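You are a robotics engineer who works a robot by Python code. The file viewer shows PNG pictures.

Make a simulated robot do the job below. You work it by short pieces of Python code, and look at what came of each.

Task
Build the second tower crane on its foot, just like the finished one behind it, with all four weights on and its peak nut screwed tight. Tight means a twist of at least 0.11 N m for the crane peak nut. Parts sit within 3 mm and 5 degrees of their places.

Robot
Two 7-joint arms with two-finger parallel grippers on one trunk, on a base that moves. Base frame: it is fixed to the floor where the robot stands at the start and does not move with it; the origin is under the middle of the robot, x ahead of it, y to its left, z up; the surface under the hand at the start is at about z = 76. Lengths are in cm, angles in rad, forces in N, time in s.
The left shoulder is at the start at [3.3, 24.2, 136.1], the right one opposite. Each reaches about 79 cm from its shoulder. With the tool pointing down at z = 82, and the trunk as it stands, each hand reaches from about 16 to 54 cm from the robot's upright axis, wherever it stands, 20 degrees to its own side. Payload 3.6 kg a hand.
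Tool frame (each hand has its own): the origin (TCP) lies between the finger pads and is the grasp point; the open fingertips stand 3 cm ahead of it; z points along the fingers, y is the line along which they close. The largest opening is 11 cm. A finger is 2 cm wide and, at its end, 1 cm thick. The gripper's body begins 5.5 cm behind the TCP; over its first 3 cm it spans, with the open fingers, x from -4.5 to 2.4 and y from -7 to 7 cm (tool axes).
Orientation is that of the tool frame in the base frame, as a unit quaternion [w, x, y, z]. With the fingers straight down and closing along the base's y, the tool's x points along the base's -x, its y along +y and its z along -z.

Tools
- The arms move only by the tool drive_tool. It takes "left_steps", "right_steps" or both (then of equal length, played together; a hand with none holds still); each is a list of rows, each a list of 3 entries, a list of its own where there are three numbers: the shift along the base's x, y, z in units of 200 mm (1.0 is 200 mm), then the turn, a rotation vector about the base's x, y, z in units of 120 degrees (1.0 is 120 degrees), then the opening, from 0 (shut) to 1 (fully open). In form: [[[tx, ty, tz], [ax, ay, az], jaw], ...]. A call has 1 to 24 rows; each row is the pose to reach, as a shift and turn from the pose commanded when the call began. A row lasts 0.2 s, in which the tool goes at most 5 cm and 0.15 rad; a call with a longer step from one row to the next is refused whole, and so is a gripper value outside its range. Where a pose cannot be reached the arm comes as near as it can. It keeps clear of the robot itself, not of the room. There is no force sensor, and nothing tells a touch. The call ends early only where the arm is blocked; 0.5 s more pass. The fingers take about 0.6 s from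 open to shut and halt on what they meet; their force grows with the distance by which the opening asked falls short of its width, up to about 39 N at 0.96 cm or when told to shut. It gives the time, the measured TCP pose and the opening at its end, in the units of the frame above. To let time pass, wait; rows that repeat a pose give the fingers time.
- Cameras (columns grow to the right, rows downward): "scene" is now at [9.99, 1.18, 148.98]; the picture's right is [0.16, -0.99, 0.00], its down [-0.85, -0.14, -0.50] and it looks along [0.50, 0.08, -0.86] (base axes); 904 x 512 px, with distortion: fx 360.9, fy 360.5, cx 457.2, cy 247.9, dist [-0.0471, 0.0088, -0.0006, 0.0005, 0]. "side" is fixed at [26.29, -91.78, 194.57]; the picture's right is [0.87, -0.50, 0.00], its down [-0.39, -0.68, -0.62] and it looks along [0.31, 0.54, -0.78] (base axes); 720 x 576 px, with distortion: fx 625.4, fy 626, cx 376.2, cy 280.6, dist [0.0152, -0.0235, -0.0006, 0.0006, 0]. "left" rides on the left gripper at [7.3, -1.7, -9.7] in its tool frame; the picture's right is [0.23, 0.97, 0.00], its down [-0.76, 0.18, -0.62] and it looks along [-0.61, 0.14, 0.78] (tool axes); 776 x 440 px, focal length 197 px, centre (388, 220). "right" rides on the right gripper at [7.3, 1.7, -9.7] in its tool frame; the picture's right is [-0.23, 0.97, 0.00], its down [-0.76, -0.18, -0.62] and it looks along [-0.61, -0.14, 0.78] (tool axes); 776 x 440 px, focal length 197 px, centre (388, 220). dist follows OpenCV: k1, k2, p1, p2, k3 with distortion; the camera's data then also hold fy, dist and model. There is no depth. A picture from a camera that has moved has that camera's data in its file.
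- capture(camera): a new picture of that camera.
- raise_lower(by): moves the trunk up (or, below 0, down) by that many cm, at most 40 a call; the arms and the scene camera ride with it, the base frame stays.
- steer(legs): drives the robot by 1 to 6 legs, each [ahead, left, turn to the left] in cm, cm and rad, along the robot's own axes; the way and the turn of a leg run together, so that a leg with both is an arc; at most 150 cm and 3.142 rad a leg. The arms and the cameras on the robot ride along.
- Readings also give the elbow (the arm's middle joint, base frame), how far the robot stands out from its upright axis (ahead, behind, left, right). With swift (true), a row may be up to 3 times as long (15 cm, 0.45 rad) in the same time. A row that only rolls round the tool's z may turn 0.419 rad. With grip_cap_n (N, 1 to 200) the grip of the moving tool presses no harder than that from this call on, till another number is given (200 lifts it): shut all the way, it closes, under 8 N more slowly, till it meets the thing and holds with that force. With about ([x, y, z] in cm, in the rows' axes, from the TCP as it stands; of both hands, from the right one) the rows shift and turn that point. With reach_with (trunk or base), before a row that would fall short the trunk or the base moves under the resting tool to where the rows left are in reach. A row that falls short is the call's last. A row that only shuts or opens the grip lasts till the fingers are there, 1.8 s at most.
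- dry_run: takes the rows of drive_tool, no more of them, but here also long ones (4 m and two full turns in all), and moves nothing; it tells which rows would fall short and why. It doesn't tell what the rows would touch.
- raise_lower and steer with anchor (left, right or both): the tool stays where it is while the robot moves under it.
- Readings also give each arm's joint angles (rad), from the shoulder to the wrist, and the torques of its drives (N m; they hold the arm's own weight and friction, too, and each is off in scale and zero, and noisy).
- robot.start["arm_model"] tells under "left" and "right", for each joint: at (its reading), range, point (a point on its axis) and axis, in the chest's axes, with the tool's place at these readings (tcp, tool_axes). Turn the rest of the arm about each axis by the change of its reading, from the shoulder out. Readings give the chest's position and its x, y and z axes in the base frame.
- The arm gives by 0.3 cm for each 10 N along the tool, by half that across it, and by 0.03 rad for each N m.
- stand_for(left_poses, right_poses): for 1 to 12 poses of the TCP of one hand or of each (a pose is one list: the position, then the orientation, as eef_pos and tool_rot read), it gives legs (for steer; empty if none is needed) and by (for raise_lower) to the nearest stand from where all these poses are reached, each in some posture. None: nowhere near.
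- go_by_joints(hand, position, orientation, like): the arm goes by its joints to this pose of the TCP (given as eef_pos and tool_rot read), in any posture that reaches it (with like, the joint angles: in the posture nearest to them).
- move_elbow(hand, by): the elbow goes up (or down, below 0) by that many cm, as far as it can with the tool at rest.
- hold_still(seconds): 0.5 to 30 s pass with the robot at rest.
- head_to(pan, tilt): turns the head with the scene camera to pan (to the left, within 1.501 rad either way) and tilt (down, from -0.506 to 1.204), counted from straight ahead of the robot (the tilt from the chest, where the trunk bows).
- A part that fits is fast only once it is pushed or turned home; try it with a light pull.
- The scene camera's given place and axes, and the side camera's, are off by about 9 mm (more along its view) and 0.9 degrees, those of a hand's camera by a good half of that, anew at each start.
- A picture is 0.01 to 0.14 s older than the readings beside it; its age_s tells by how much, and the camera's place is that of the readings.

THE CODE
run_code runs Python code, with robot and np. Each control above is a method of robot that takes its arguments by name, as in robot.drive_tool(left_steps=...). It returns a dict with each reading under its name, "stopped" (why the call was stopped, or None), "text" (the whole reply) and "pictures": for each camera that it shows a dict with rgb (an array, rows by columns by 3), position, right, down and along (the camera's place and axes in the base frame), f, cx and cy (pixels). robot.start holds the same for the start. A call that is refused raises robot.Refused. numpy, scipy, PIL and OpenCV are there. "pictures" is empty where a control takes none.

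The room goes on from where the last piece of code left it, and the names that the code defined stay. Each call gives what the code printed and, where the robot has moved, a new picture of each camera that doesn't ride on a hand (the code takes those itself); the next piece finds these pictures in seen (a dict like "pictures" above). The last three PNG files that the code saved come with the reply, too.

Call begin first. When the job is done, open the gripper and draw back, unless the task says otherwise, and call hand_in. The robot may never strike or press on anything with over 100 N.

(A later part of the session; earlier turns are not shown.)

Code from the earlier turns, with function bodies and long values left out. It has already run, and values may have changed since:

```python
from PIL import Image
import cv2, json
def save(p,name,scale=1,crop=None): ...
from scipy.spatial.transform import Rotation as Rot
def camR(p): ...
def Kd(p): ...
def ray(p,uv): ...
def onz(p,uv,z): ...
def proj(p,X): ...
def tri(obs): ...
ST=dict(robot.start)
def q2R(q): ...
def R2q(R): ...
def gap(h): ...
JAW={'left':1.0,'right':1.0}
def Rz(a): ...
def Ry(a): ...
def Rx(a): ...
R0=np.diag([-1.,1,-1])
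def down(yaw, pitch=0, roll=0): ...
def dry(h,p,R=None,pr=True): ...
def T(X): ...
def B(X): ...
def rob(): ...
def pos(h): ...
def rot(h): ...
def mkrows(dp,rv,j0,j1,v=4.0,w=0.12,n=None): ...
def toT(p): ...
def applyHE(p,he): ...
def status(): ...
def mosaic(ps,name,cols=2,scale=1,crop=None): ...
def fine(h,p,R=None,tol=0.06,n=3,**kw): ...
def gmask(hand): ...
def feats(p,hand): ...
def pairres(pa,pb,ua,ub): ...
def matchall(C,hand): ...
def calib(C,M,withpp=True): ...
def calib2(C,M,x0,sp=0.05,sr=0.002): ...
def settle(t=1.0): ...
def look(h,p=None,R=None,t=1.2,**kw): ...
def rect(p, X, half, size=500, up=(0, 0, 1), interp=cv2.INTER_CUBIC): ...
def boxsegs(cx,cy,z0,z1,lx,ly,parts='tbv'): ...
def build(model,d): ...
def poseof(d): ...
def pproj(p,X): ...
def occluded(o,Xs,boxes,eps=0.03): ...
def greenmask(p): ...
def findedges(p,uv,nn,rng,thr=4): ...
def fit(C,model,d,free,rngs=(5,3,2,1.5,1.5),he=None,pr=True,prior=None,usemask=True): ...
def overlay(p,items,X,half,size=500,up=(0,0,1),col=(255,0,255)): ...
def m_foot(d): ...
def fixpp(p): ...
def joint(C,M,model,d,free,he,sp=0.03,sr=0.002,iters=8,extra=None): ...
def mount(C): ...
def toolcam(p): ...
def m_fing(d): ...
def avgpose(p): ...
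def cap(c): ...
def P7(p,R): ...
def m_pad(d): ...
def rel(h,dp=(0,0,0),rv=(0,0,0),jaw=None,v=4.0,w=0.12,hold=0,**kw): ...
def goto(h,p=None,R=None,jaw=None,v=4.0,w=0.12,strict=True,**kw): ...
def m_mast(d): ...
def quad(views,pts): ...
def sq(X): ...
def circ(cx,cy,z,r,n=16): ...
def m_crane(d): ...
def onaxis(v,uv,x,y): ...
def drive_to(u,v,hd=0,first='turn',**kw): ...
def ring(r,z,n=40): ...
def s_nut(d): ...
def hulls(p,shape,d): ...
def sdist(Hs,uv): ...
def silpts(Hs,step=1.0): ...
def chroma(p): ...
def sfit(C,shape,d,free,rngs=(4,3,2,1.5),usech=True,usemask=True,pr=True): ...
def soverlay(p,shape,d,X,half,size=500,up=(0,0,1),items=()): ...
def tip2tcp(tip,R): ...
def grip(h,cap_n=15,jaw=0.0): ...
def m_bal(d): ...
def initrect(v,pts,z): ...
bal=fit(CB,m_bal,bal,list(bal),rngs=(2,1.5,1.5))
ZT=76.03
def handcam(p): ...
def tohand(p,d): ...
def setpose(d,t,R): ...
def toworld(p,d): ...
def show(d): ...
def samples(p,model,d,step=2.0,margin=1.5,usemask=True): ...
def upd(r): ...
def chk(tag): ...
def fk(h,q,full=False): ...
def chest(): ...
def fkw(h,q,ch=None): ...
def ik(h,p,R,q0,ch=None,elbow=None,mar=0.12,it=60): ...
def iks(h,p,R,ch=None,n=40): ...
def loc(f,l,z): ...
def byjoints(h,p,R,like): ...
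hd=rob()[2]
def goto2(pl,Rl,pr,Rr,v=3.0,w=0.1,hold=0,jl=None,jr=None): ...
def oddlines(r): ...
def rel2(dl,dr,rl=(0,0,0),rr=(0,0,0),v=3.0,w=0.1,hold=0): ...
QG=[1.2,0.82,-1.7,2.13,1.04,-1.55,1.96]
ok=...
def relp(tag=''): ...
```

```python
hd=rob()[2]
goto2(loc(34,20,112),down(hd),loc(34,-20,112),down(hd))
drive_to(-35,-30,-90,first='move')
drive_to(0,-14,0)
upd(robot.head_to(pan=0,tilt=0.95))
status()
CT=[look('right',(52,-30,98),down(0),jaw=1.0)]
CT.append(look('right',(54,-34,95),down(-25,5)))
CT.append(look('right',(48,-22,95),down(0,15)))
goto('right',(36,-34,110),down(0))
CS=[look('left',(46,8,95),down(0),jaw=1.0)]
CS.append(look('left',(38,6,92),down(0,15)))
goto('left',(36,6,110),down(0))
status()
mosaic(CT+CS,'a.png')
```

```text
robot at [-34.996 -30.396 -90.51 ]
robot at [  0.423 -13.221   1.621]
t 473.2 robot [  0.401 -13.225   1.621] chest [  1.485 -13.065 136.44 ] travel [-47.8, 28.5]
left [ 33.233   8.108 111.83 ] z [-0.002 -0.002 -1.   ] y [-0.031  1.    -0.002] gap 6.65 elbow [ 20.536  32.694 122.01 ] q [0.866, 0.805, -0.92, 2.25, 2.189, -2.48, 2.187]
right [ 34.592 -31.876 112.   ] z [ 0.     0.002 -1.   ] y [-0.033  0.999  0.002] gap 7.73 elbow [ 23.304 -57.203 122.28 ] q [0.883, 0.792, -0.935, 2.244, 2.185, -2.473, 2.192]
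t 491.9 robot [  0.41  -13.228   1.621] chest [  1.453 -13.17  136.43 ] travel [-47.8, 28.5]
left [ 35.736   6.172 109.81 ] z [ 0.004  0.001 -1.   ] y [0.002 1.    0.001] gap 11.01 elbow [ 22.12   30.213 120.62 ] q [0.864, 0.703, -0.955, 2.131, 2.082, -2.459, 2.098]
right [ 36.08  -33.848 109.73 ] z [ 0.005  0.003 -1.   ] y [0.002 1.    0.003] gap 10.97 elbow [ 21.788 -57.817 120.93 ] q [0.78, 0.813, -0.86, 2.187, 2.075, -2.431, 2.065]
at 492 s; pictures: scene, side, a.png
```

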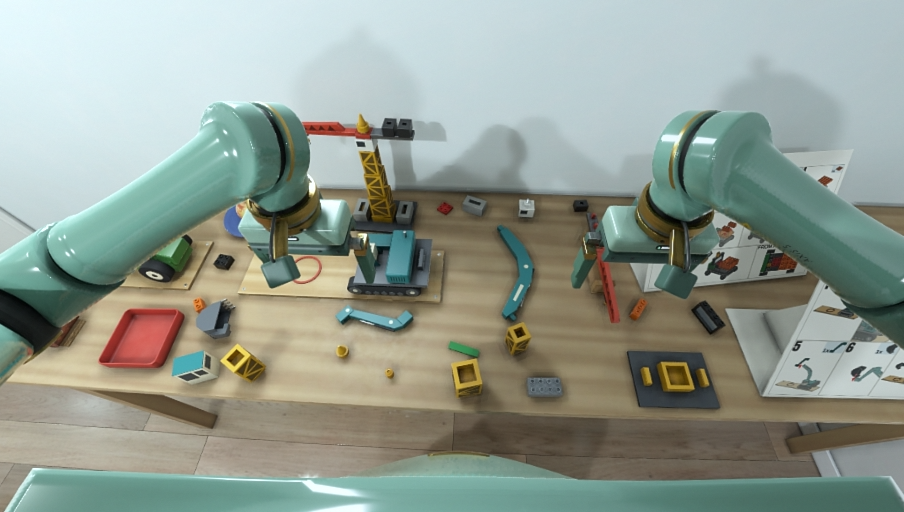

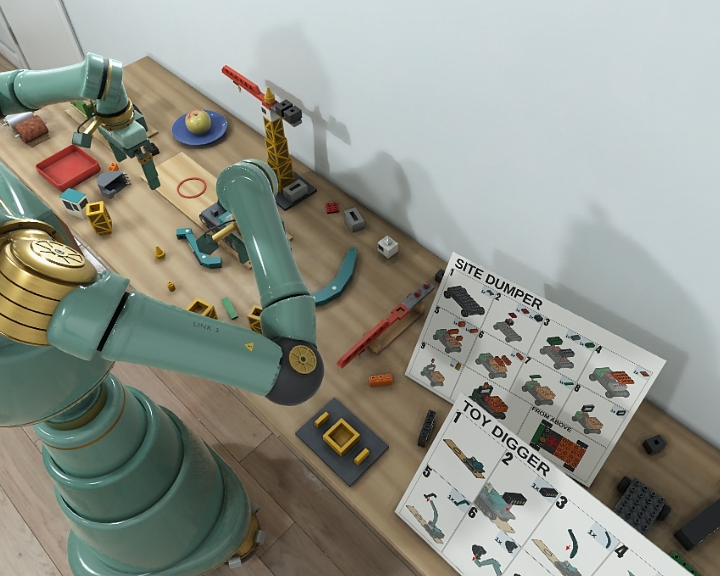

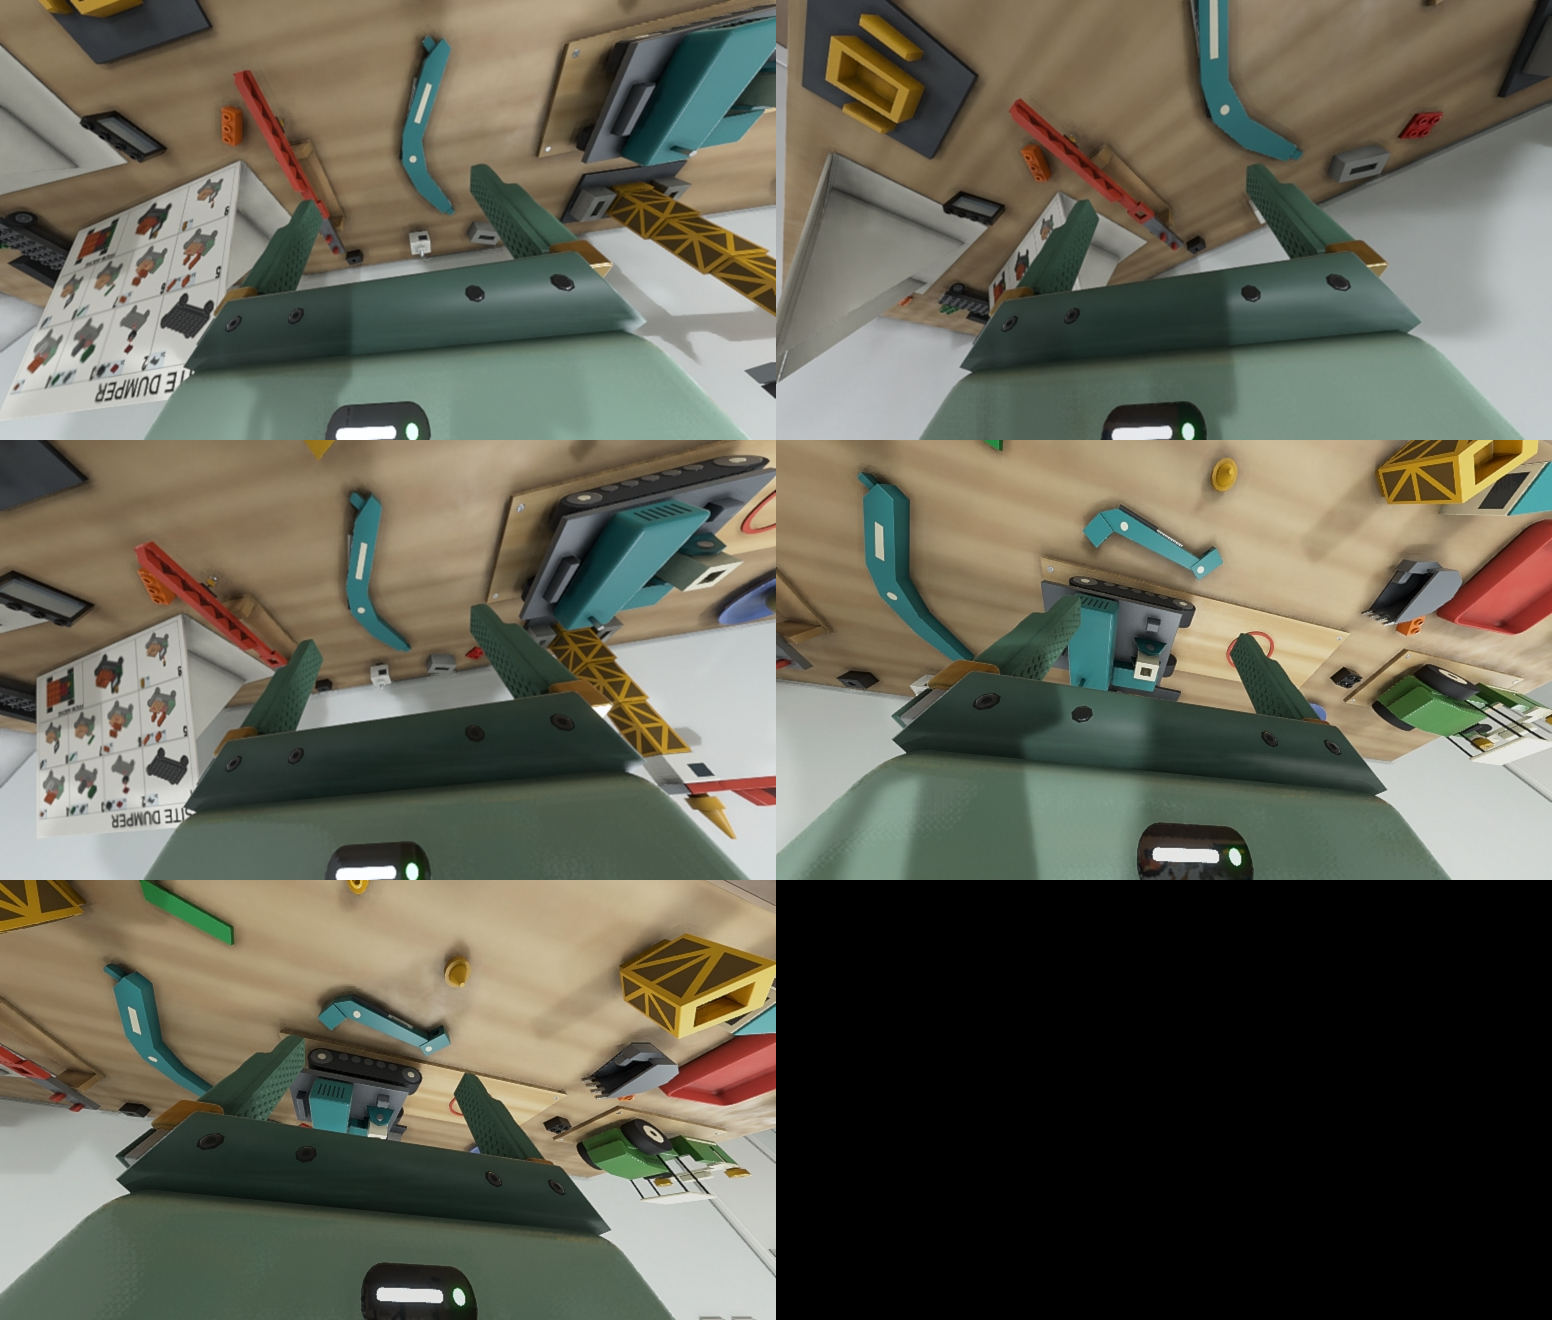

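```python
from PIL import ImageDraw
def ortho(p,u0,u1,v0,v1,z,ppc=30,grid=True):
    uu=np.arange(u1,u0,-1/ppc);vv=np.arange(v1,v0,-1/ppc); U,Vv=np.meshgrid(uu,vv,indexing='ij')
    uv=pproj(p,np.c_[U.ravel(),Vv.ravel(),np.full(U.size,z)]).reshape(*U.shape,2).astype(np.float32)
    im=Image.fromarray(cv2.remap(p['rgb'],uv[...,0],uv[...,1],cv2.INTER_CUBIC))
    if grid:
        d=ImageDraw.Draw(im)
        for u in range(int(np.ceil(u0/5))*5,int(u1)+1,5): y=(u1-u)*ppc; d.line([(0,y),(12,y)],fill='yellow'); d.text((14,y-5),str(u),fill='yellow')
        for v in range(int(np.ceil(v0/5))*5,int(v1)+1,5): x=(v1-v)*ppc; d.line([(x,0),(x,12)],fill='yellow'); d.text((x+2,12),str(v),fill='yellow')
    return np.array(im)
mosaic([ortho(CT[0],40,76,-33,-15,77.8),ortho(CT[2],40,76,-33,-15,77.8),ortho(CS[0],40,76,-33,-15,77.8)],'a.png',3)
mosaic([ortho(q,39,51,-3,19,77.8,35) for q in CS]+[rect(q,(45,8,77),10,770)[ 'rgb'][175:595] for q in CS],'b.png')
mosaic([rect(q,(56,-43,79),14,760) for q in CT[:2]],'c.png')
```

```text
at 492 s; pictures: a.png, b.png, c.png
```

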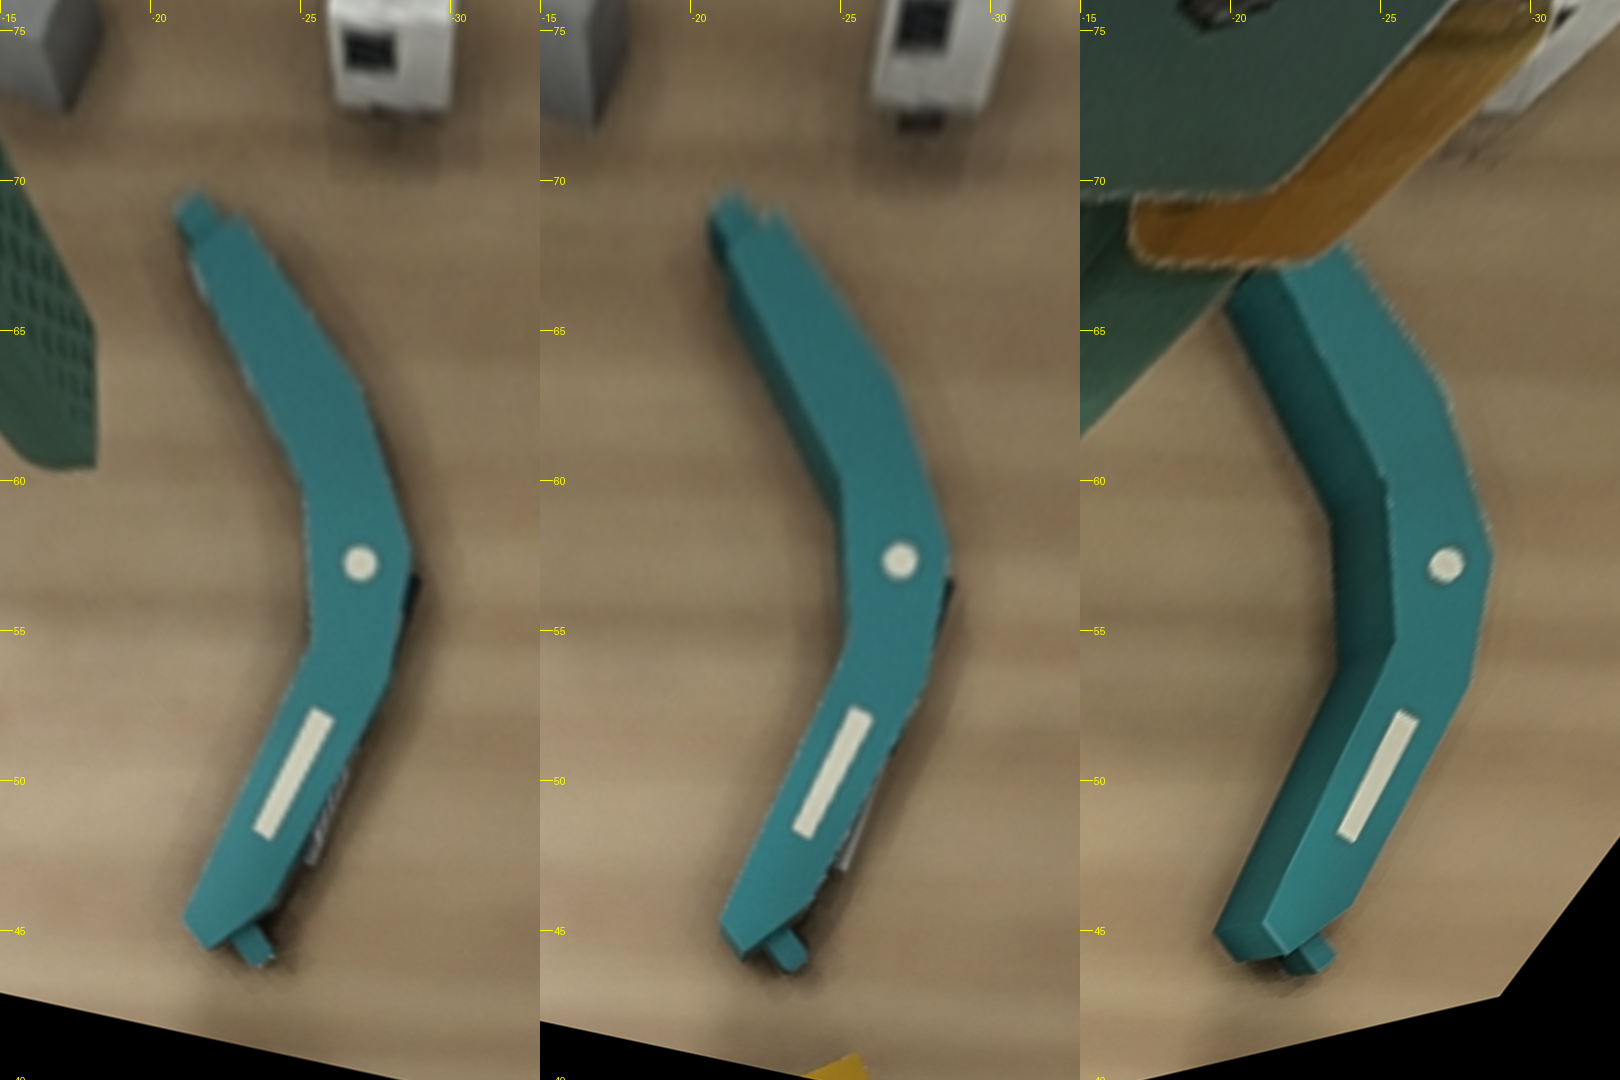

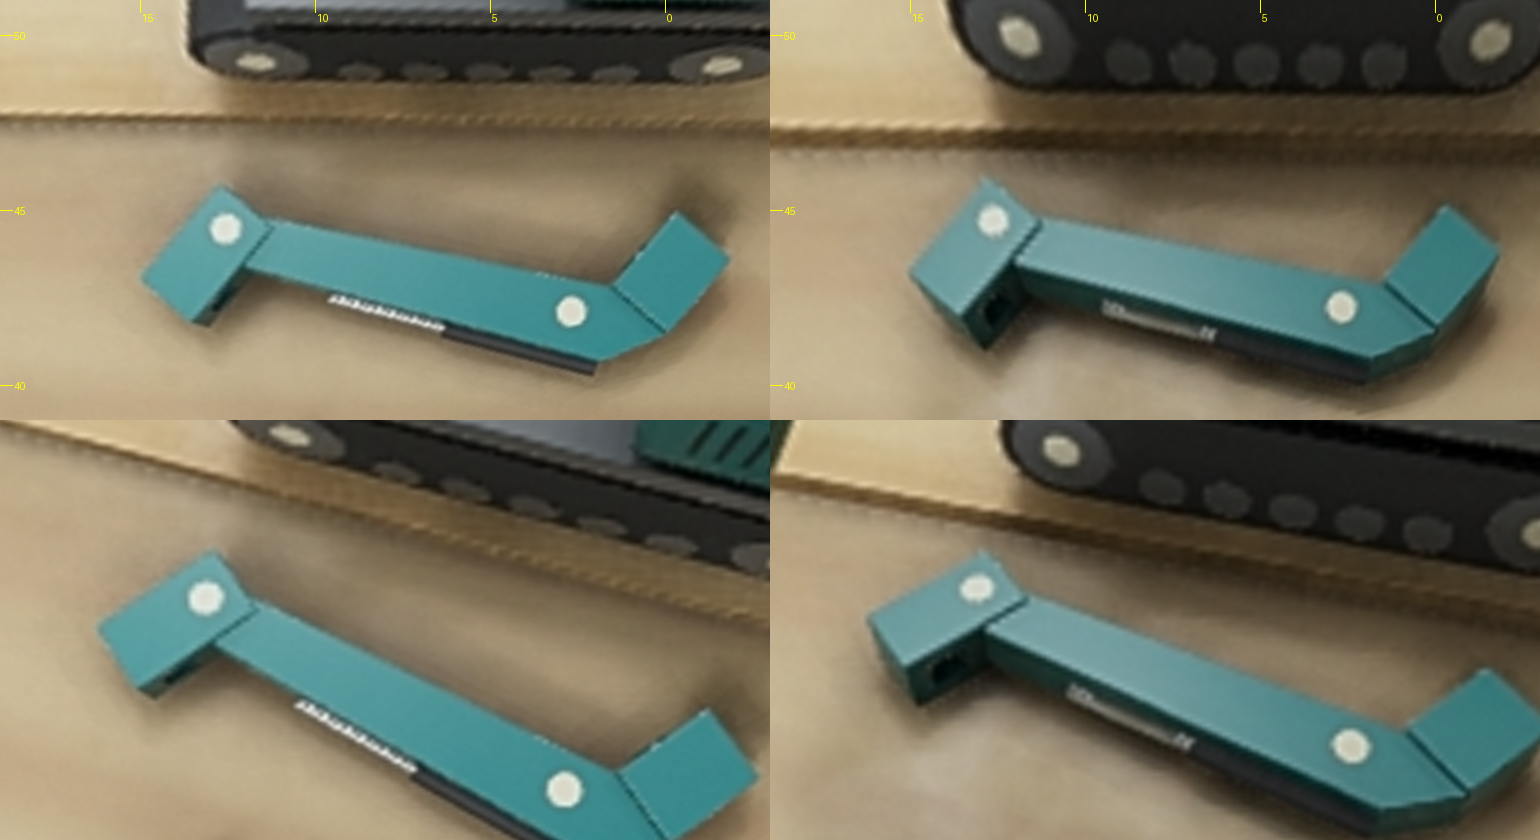

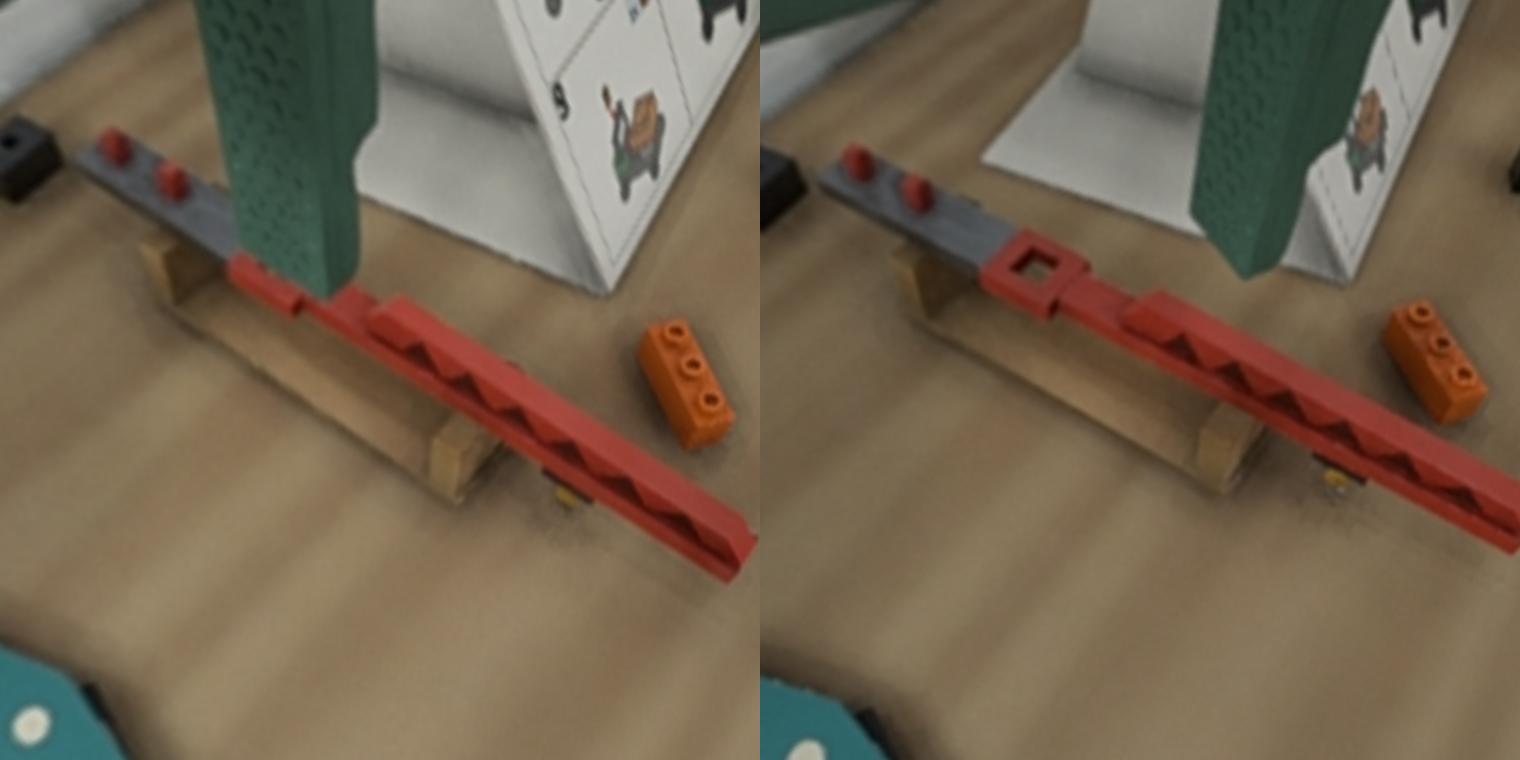

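```python
Q1=[1.9,0.9,-1.9,2.1,-2.0,1.7,-2.3]
goto('right',(36,-32,120),down(0)); goto('left',(32,10,120),down(0))
byjoints('right',np.array([36,-32,120.]),down(0),Q1)
drive_to(0,-4,45)
upd(robot.raise_lower(by=-8))
upd(robot.raise_lower(by=-11,anchor='right')); status()
drive_to(6,-4,45)
upd(robot.head_to(pan=-0.9,tilt=0.75)); status()
```

```text
right ik [ 1.936  0.883 -1.858  2.199 -1.942  1.713 -2.36 ] 0.003
[1.908, 0.892, -1.834, 2.208, -1.963, 1.724, -2.354] [ 0.07  -0.036 -0.01 ]
robot at [-0.357 -3.666 44.937]
t 507.6 robot [-0.36  -3.675 44.937] chest [  3.521  -0.01  118.04 ] travel [-29.1, 47.2]
left [  7.027  34.409 101.36 ] z [ 0.004 -0.007 -1.   ] y [-0.687  0.727 -0.008] gap 11.01 elbow [-18.095  49.033 121.02 ] q [1.943, 1.061, -1.693, 2.477, 2.278, -1.845, 1.96]
right [ 38.716   6.923 112.03 ] z [ 0.    -0.002 -1.   ] y [-0.689  0.725 -0.002] gap 10.97 elbow [ 52.097 -18.469 126.91 ] q [2.182, 0.922, -1.58, 2.258, -1.82, 2.051, -2.449]
robot at [ 5.913 -4.192 45.109]
t 510.6 robot [ 5.884 -4.183 45.109] chest [  9.924  -0.273 117.95 ] travel [-29.3, 47.0]
left [ 13.504  34.217 101.21 ] z [ 0.004 -0.007 -1.   ] y [-0.685  0.728 -0.008] gap 11.01 elbow [-11.553  48.779 121.26 ] q [1.943, 1.059, -1.693, 2.477, 2.278, -1.843, 1.96]
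right [ 45.005   6.631 111.93 ] z [ 0.  0. -1.] y [-0.689  0.725  0.   ] gap 10.97 elbow [ 58.075 -18.822 126.98 ] q [2.182, 0.922, -1.581, 2.257, -1.82, 2.051, -2.449]
at 511 s; pictures: scene, side
```

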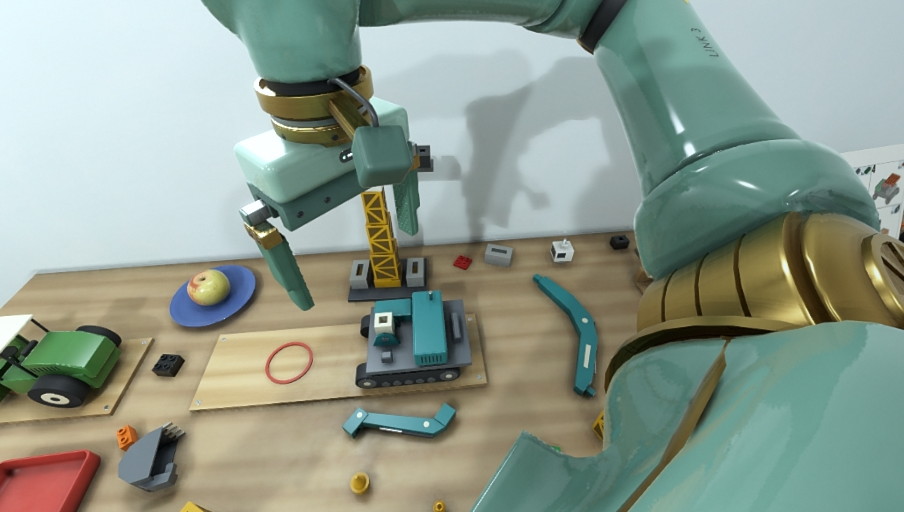

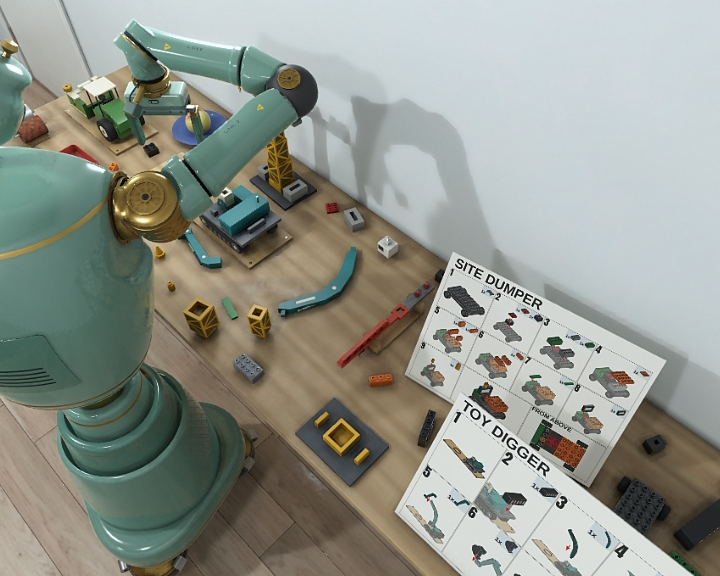

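```python
goto('right',(58,-8,108),down(20))
goto('right',(66,-18,102),down(0))
CF=[look('right',(71,-20,94),down(0,5),jaw=0.75)]; status()
CF.append(look('right',(72,-15,89),down(-20,10)))
CF.append(look('right',(71,-27,90),down(10,10))); status()
mosaic([rect(p,X,6,500) for X in((76.5,-14,78),(75,-28,79)) for p in CF],'a.png',3)
```

```text
t 515.4 robot [ 5.894 -4.186 45.109] chest [ 10.09   -0.105 117.42 ] travel [-28.7, 47.6]
left [ 13.511  34.204 101.22 ] z [ 0.004 -0.007 -1.   ] y [-0.685  0.728 -0.008] gap 11.01 elbow [-11.722  49.082 121.14 ] q [1.965, 1.061, -1.686, 2.48, 2.304, -1.854, 1.967]
right [ 70.636 -19.943  94.16 ] z [ 0.09  -0.003 -0.996] y [-0.001  1.    -0.003] gap 8.29 elbow [ 48.035 -40.169 114.72 ] q [2.068, 1.775, -1.977, 1.847, -2.271, 1.758, -2.806]
t 520.3 robot [ 5.894 -4.186 45.109] chest [  9.982  -0.323 118.06 ] travel [-29.4, 46.9]
left [ 13.5    34.135 101.27 ] z [ 0.004 -0.007 -1.   ] y [-0.685  0.728 -0.008] gap 11.01 elbow [-11.664  48.928 121.15 ] q [1.939, 1.059, -1.695, 2.475, 2.272, -1.843, 1.958]
right [ 71.202 -27.018  89.97 ] z [ 0.17   0.033 -0.985] y [-0.173  0.985  0.004] gap 8.29 elbow [ 44.302 -42.939 115.02 ] q [1.906, 1.916, -1.972, 1.785, -2.178, 1.426, -3.019]
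at 520 s; pictures: scene, side, a.png
```

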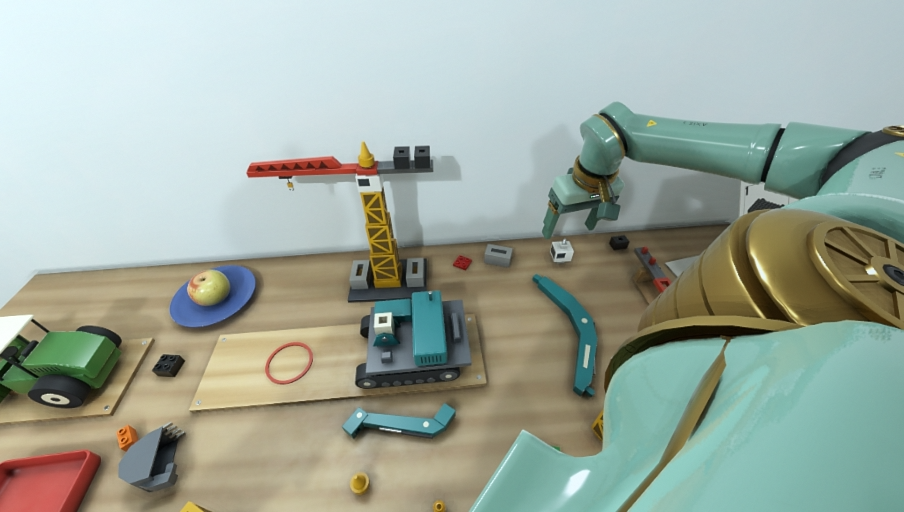

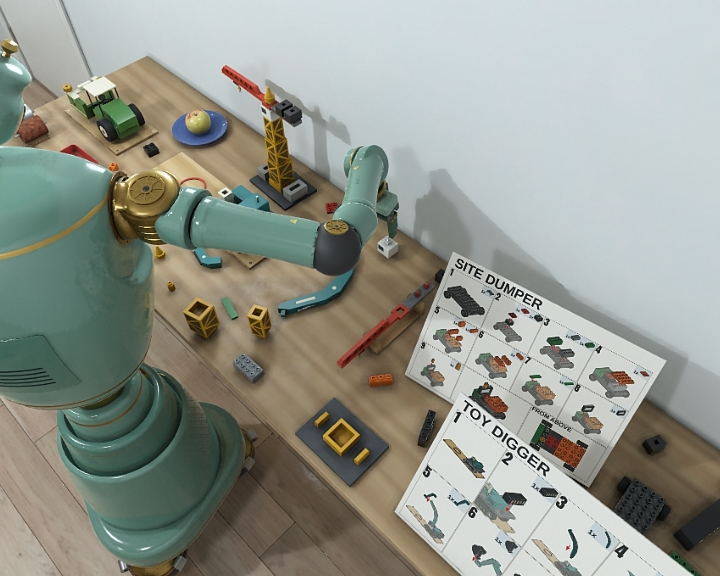

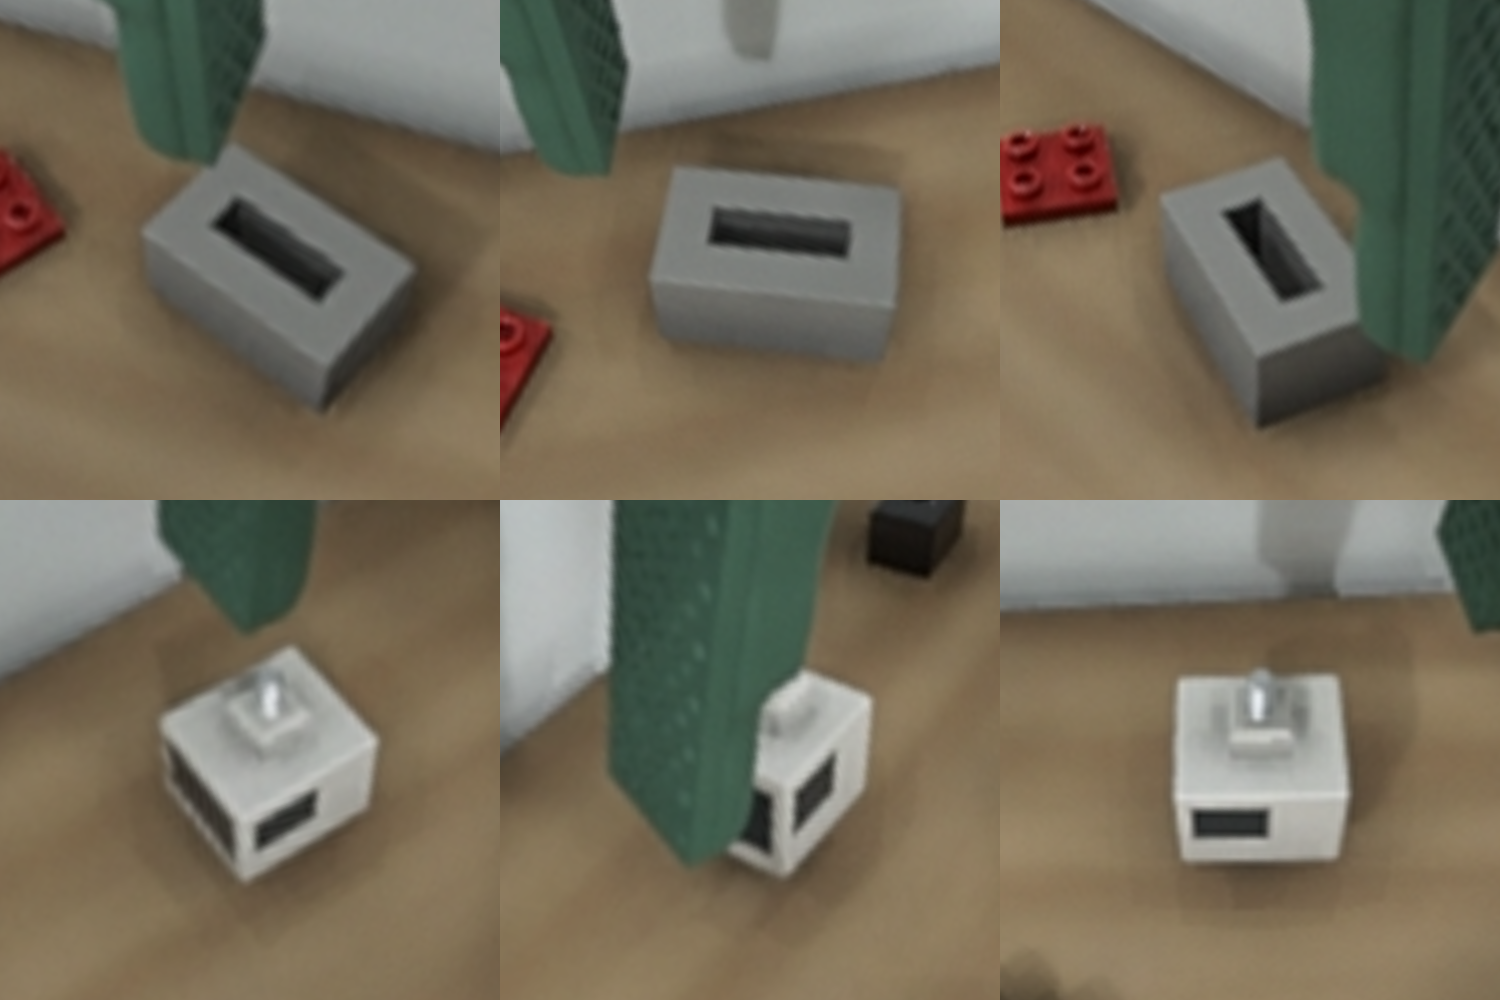

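```python
v=rect(CF[1],(76.5,-14,78),6,500)
bal1={**bal,**initrect(v,[(651-500,278),(896-500,302),(901-500,189),(674-500,166)],78.63)}
bal1=fit(CF,m_bal,bal1,['x','y','yaw'],rngs=(3,2)); bal1=fit(CF,m_bal,bal1,['x','y','z','yaw'],rngs=(2,1.5))
def m_cab(d): # origin centre of the body's top; long side along y
    return [(0,0,-d['H'],0,d['lx'],d['ly']),(0,0,0,d['bh'],d['bw'],d['bw']),(0,0,0,d['sh'],0.6,0.6,'')],[]
v=rect(CF[2],(75,-28,79),6,500)
cab=initrect(v,[(1176-1000,795-500),(1178-1000,678-500),(1338-1000,676-500),(1349-1000,790-500)],80.2); cab.update(lx=3.2,ly=3.75,H=3.0,bh=0.8,bw=1.4,sh=2.0); print(cab)
cab=fit(CF,m_cab,cab,['x','y','z','yaw'],rngs=(3,2)); cab=fit(CF,m_cab,cab,['x','y','z','yaw','lx','ly','H','bh','bw'],rngs=(2,1.5,1.5))
mosaic([overlay(p,[(m,d)],(d['x'],d['y'],d['z']),4.5,500) for m,d in((m_bal,bal1),(m_cab,cab)) for p in CF],'a.png',3)
```

```text
L [5.546 3.217 5.584 3.296]
{'x': 76.389, 'y': -14.721, 'yaw': -111.377} n 365 med [0.13 0.2  0.21]
{'x': 76.444, 'y': -14.706, 'z': 78.548, 'yaw': -111.446} n 364 med [0.15 0.17 0.13]
L [3.238 3.792 3.171 3.774]
{'x': np.float64(74.64663996778472), 'y': np.float64(-28.2236713656916), 'z': 80.2, 'yaw': -1.9836470150450534, 'lx': 3.2, 'ly': 3.75, 'H': 3.0, 'bh': 0.8, 'bw': 1.4, 'sh': 2.0}
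{'x': 74.536, 'y': -28.199, 'z': 80.242, 'yaw': -4.312} n 252 med [0.53 0.35 0.32]
{'x': 74.616, 'y': -28.2, 'z': 80.13, 'yaw': -3.123, 'lx': 3.396, 'ly': 3.847, 'H': 2.893, 'bh': 0.724, 'bw': 1.388} n 239 med [0.28 0.25 0.18]
at 520 s; pictures: a.png
```

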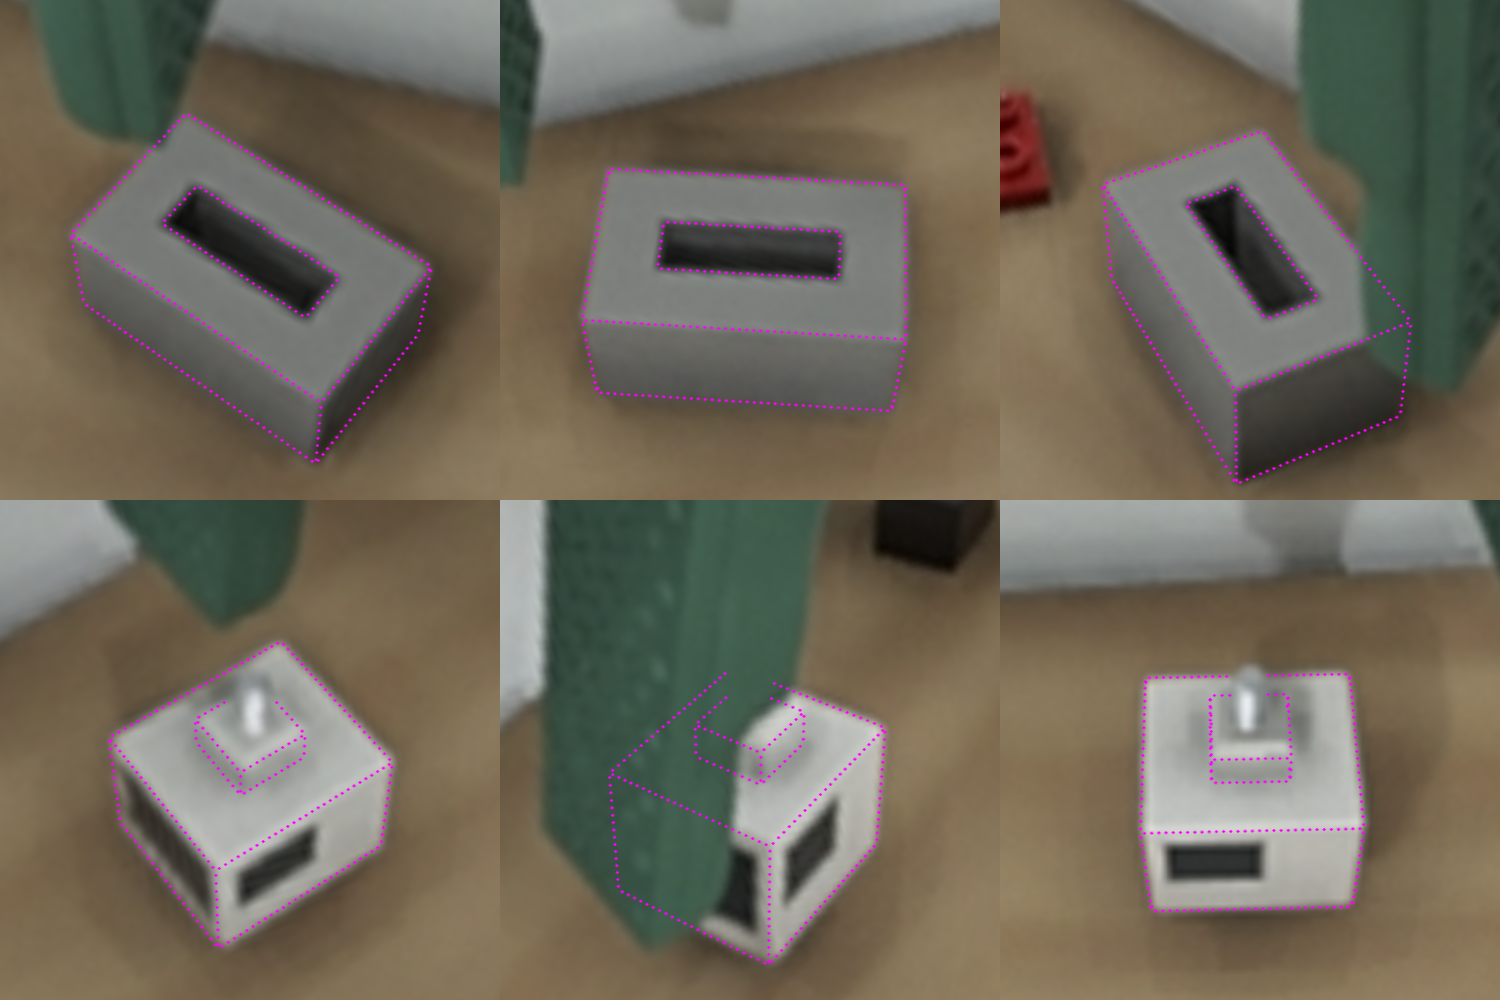

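```python
HELD={}
def approach(h,model,d,yaw,pitch,tipz,opening,up=5,roll=0,refit=True):
    R=down(yaw,pitch,roll); c=np.array([d['x'],d['y'],0.]); zc=(tipz+d['z'])/2
    def target(c):
        a=R[:,2]; tip=np.array([c[0],c[1],zc])+a*(zc-tipz)/-a[2]; return tip2tcp(tip,R)
    p=look(h,target(c)+[0,0,up],R,jaw=opening/11,v=3)
    if refit:
        d=fit([p],model,d,['x','y','yaw'],rngs=(4,2,1.5)); c=np.array([d['x'],d['y'],0.])
    p=look(h,target(c),R,v=1.5)
    d=fit([p],model,d,['x','y','yaw'],rngs=(3,2,1.5))
    off=(np.array([d['x'],d['y'],d['z']])-p['tp'])@p['tR']; print('offset along closing axis',round(off[1],2),'tp',p['tp'])
    return d,p
def take(h,model,d,force=12,lift=2):
    grip(h,force); p=cap(h); d=fit([p],model,d,['x','y','yaw'],rngs=(3,2,1.5)); hd_=tohand(p,d)
    rel(h,(0,0,lift),v=1); settle(0.8); p=cap(h); print('gap',gap(h)); fit([handcam(p)],model,hd_,['x','y','z'],rngs=(2,1.5)); show(hd_)
    HELD[h]=(model,hd_); return p
def handfor(h,x,y,z,yaw,rx=0,ry=0):
    t,R=poseof(HELD[h][1]); Rw=Ry(ry)@Rx(rx)@Rz(yaw); Rh=Rw@R.T
    return np.array([x,y,z])-Rh@t,Rh@R0
def setdown(h,x,y,z,yaw,opening,up=7):
    model,d=HELD[h]; p,R=handfor(h,x,y,z,yaw)
    goto(h,p+[0,0,0.8],R,v=2); settle(0.8); goto(h,p-[0,0,0.03],R,v=0.4); settle(0.5); print('gap',gap(h),pos(h)-p)
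    rel(h,jaw=opening/11,hold=3); rel(h,(0,0,up),v=2); settle(); q=cap(h); del HELD[h]
    return fit([q],model,{**d,'x':x,'y':y,'z':z,'yaw':yaw,'rx':0,'ry':0},['x','y','yaw'],rngs=(4,2,1.5)),q
bal1['z']=78.6
goto('right',(72,-16,90),down(-21,15))
bal1,p=approach('right',m_bal,bal1,bal1['yaw']+90,15,ZT+0.7,7.6)
p2=take('right',m_bal,bal1,12,2)
mosaic([overlay(p,[(m_bal,bal1)],(bal1['x'],bal1['y'],78),6,500),overlay(handcam(p2),[HELD['right']],(0,0,-2),5,500)],'a.png')
pp,RR=handfor('right',49,-12,78.6+1.5,-90); dry('right',pp,RR); status()
```

```text
{'x': 76.482, 'y': -14.792, 'yaw': -111.547} n 186 med [0.19]
{'x': 76.506, 'y': -14.797, 'yaw': -111.587} n 225 med [0.34]
offset along closing axis -0.14 tp [ 76.042 -14.466  79.308]
gap 5.6
{'x': 76.746, 'y': -14.736, 'yaw': -111.685} n 166 med [0.2]
gap 5.6
{'x': 0.492, 'y': -0.003, 'z': -0.847} n 155 med [0.29]
{'x': 0.563, 'y': 0.013, 'z': -0.935, 'yaw': -90.078, 'rx': 0.261, 'ry': 14.862}
right hand would fall short: row 6, 7 (row 6: joint 3, 5 at its end (1 is at the shoulder); short by 1.8 cm and 0.017 rad; the last pose is in reach with the trunk moved by 5.0 cm; with reach_with the robot looks for a place from which the rows are in reach)
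t 531.0 robot [ 5.894 -4.186 45.109] chest [  9.835  -0.288 118.33 ] travel [-29.4, 46.9]
left [ 13.554  34.107 101.33 ] z [ 0.004 -0.007 -1.   ] y [-0.685  0.728 -0.008] gap 11.01 elbow [-11.573  48.953 121.13 ] q [1.929, 1.059, -1.696, 2.473, 2.262, -1.838, 1.955]
right [ 75.979 -14.539  81.21 ] z [ 0.237 -0.097 -0.967] y [ 0.367  0.93  -0.004] gap 5.6 elbow [ 56.101 -30.955 116.09 ] q [1.677, 1.351, -2.133, 1.55, -2.182, 1.098, -1.894]
at 531 s; pictures: scene, side, a.png
```

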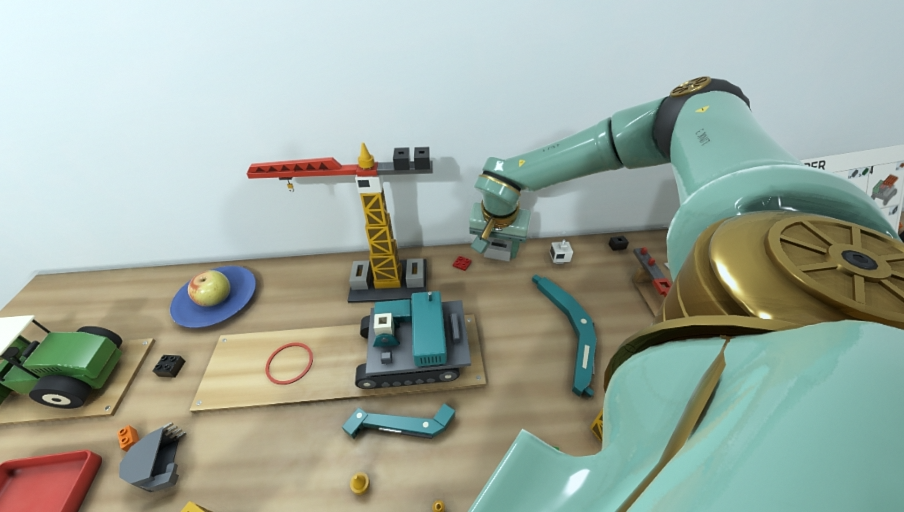

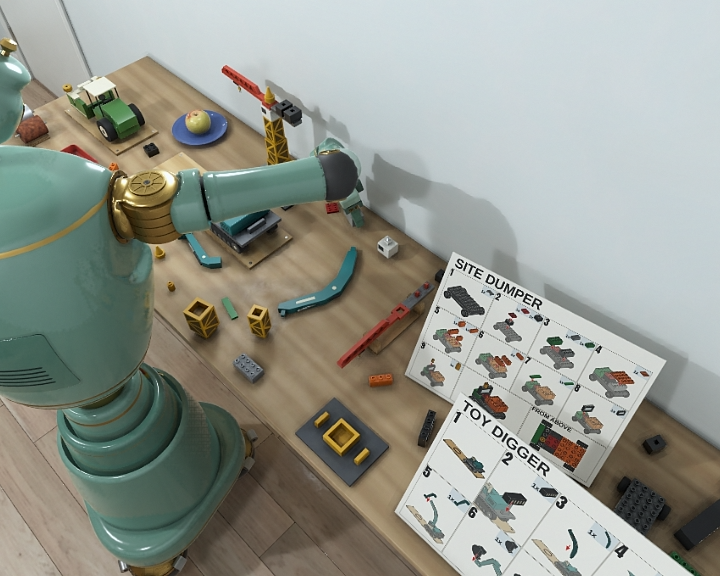

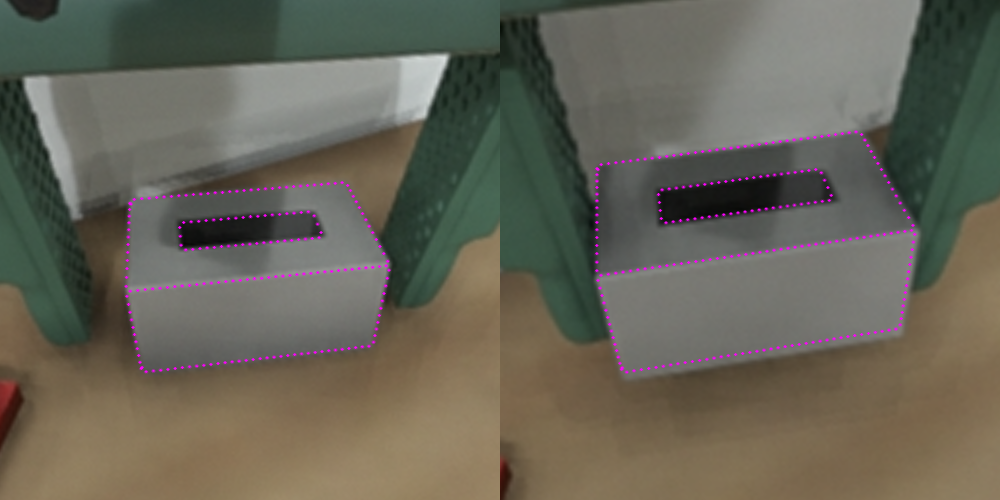

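```python
pp,RR=handfor('right',61,-13,78.6+1.5,-100); goto('right',pp,RR,v=2); print(gap('right'))
drive_to(-5,-4,45); print(gap('right'))
bal1,q=setdown('right',50,-13,78.6,-95,7.6,up=8)
goto('right',(54,-16,96),down(0,10))
drive_to(5,-12,45)
goto('right',(70,-28,92),down(-3,10))
cab,p=approach('right',m_cab,cab,cab['yaw'],10,cab['z']-2.4,6.0)
p2=take('right',m_cab,cab,12,3.2)
mosaic([overlay(p,[(m_cab,cab)],(cab['x'],cab['y'],79),6,500),overlay(handcam(p2),[HELD['right']],(0,0,-2),5,500)],'a.png'); status()
```

```text
5.6
robot at [-4.749 -4.007 44.994]
5.6
gap 5.6 [-0.06  -0.089 -0.039]
{'x': 49.716, 'y': -12.985, 'yaw': -94.849} n 170 med [0.15]
robot at [  4.333 -11.583  44.765]
{'x': 74.643, 'y': -28.209, 'yaw': -2.266} n 131 med [0.24]
{'x': 74.677, 'y': -28.277, 'yaw': -2.504} n 179 med [0.29]
offset along closing axis -0.11 tp [ 74.437 -28.155  80.847]
gap 3.74
{'x': 74.772, 'y': -28.1, 'yaw': -2.855} n 139 med [0.41]
gap 3.74
{'x': 0.134, 'y': 0.017, 'z': -0.601} n 143 med [0.47]
{'x': 0.194, 'y': 0.01, 'z': -0.8, 'yaw': 0.329, 'rx': -0.06, 'ry': 10.191}
t 554.3 robot [  4.326 -11.57   44.765] chest [  8.509  -8.081 118.24 ] travel [-29.5, 46.8]
left [ 12.083  26.558 101.29 ] z [ 0.001 -0.006 -1.   ] y [-0.684  0.729 -0.005] gap 11.01 elbow [-12.83   40.909 121.3  ] q [1.934, 1.059, -1.696, 2.475, 2.267, -1.841, 1.957]
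right [ 74.313 -28.199  84.07 ] z [ 0.177 -0.007 -0.984] y [0.053 0.999 0.002] gap 3.74 elbow [ 50.967 -43.952 116.91 ] q [1.545, 1.562, -1.887, 1.566, -2.037, 1.127, -2.522]
at 554 s; pictures: scene, side, a.png
```

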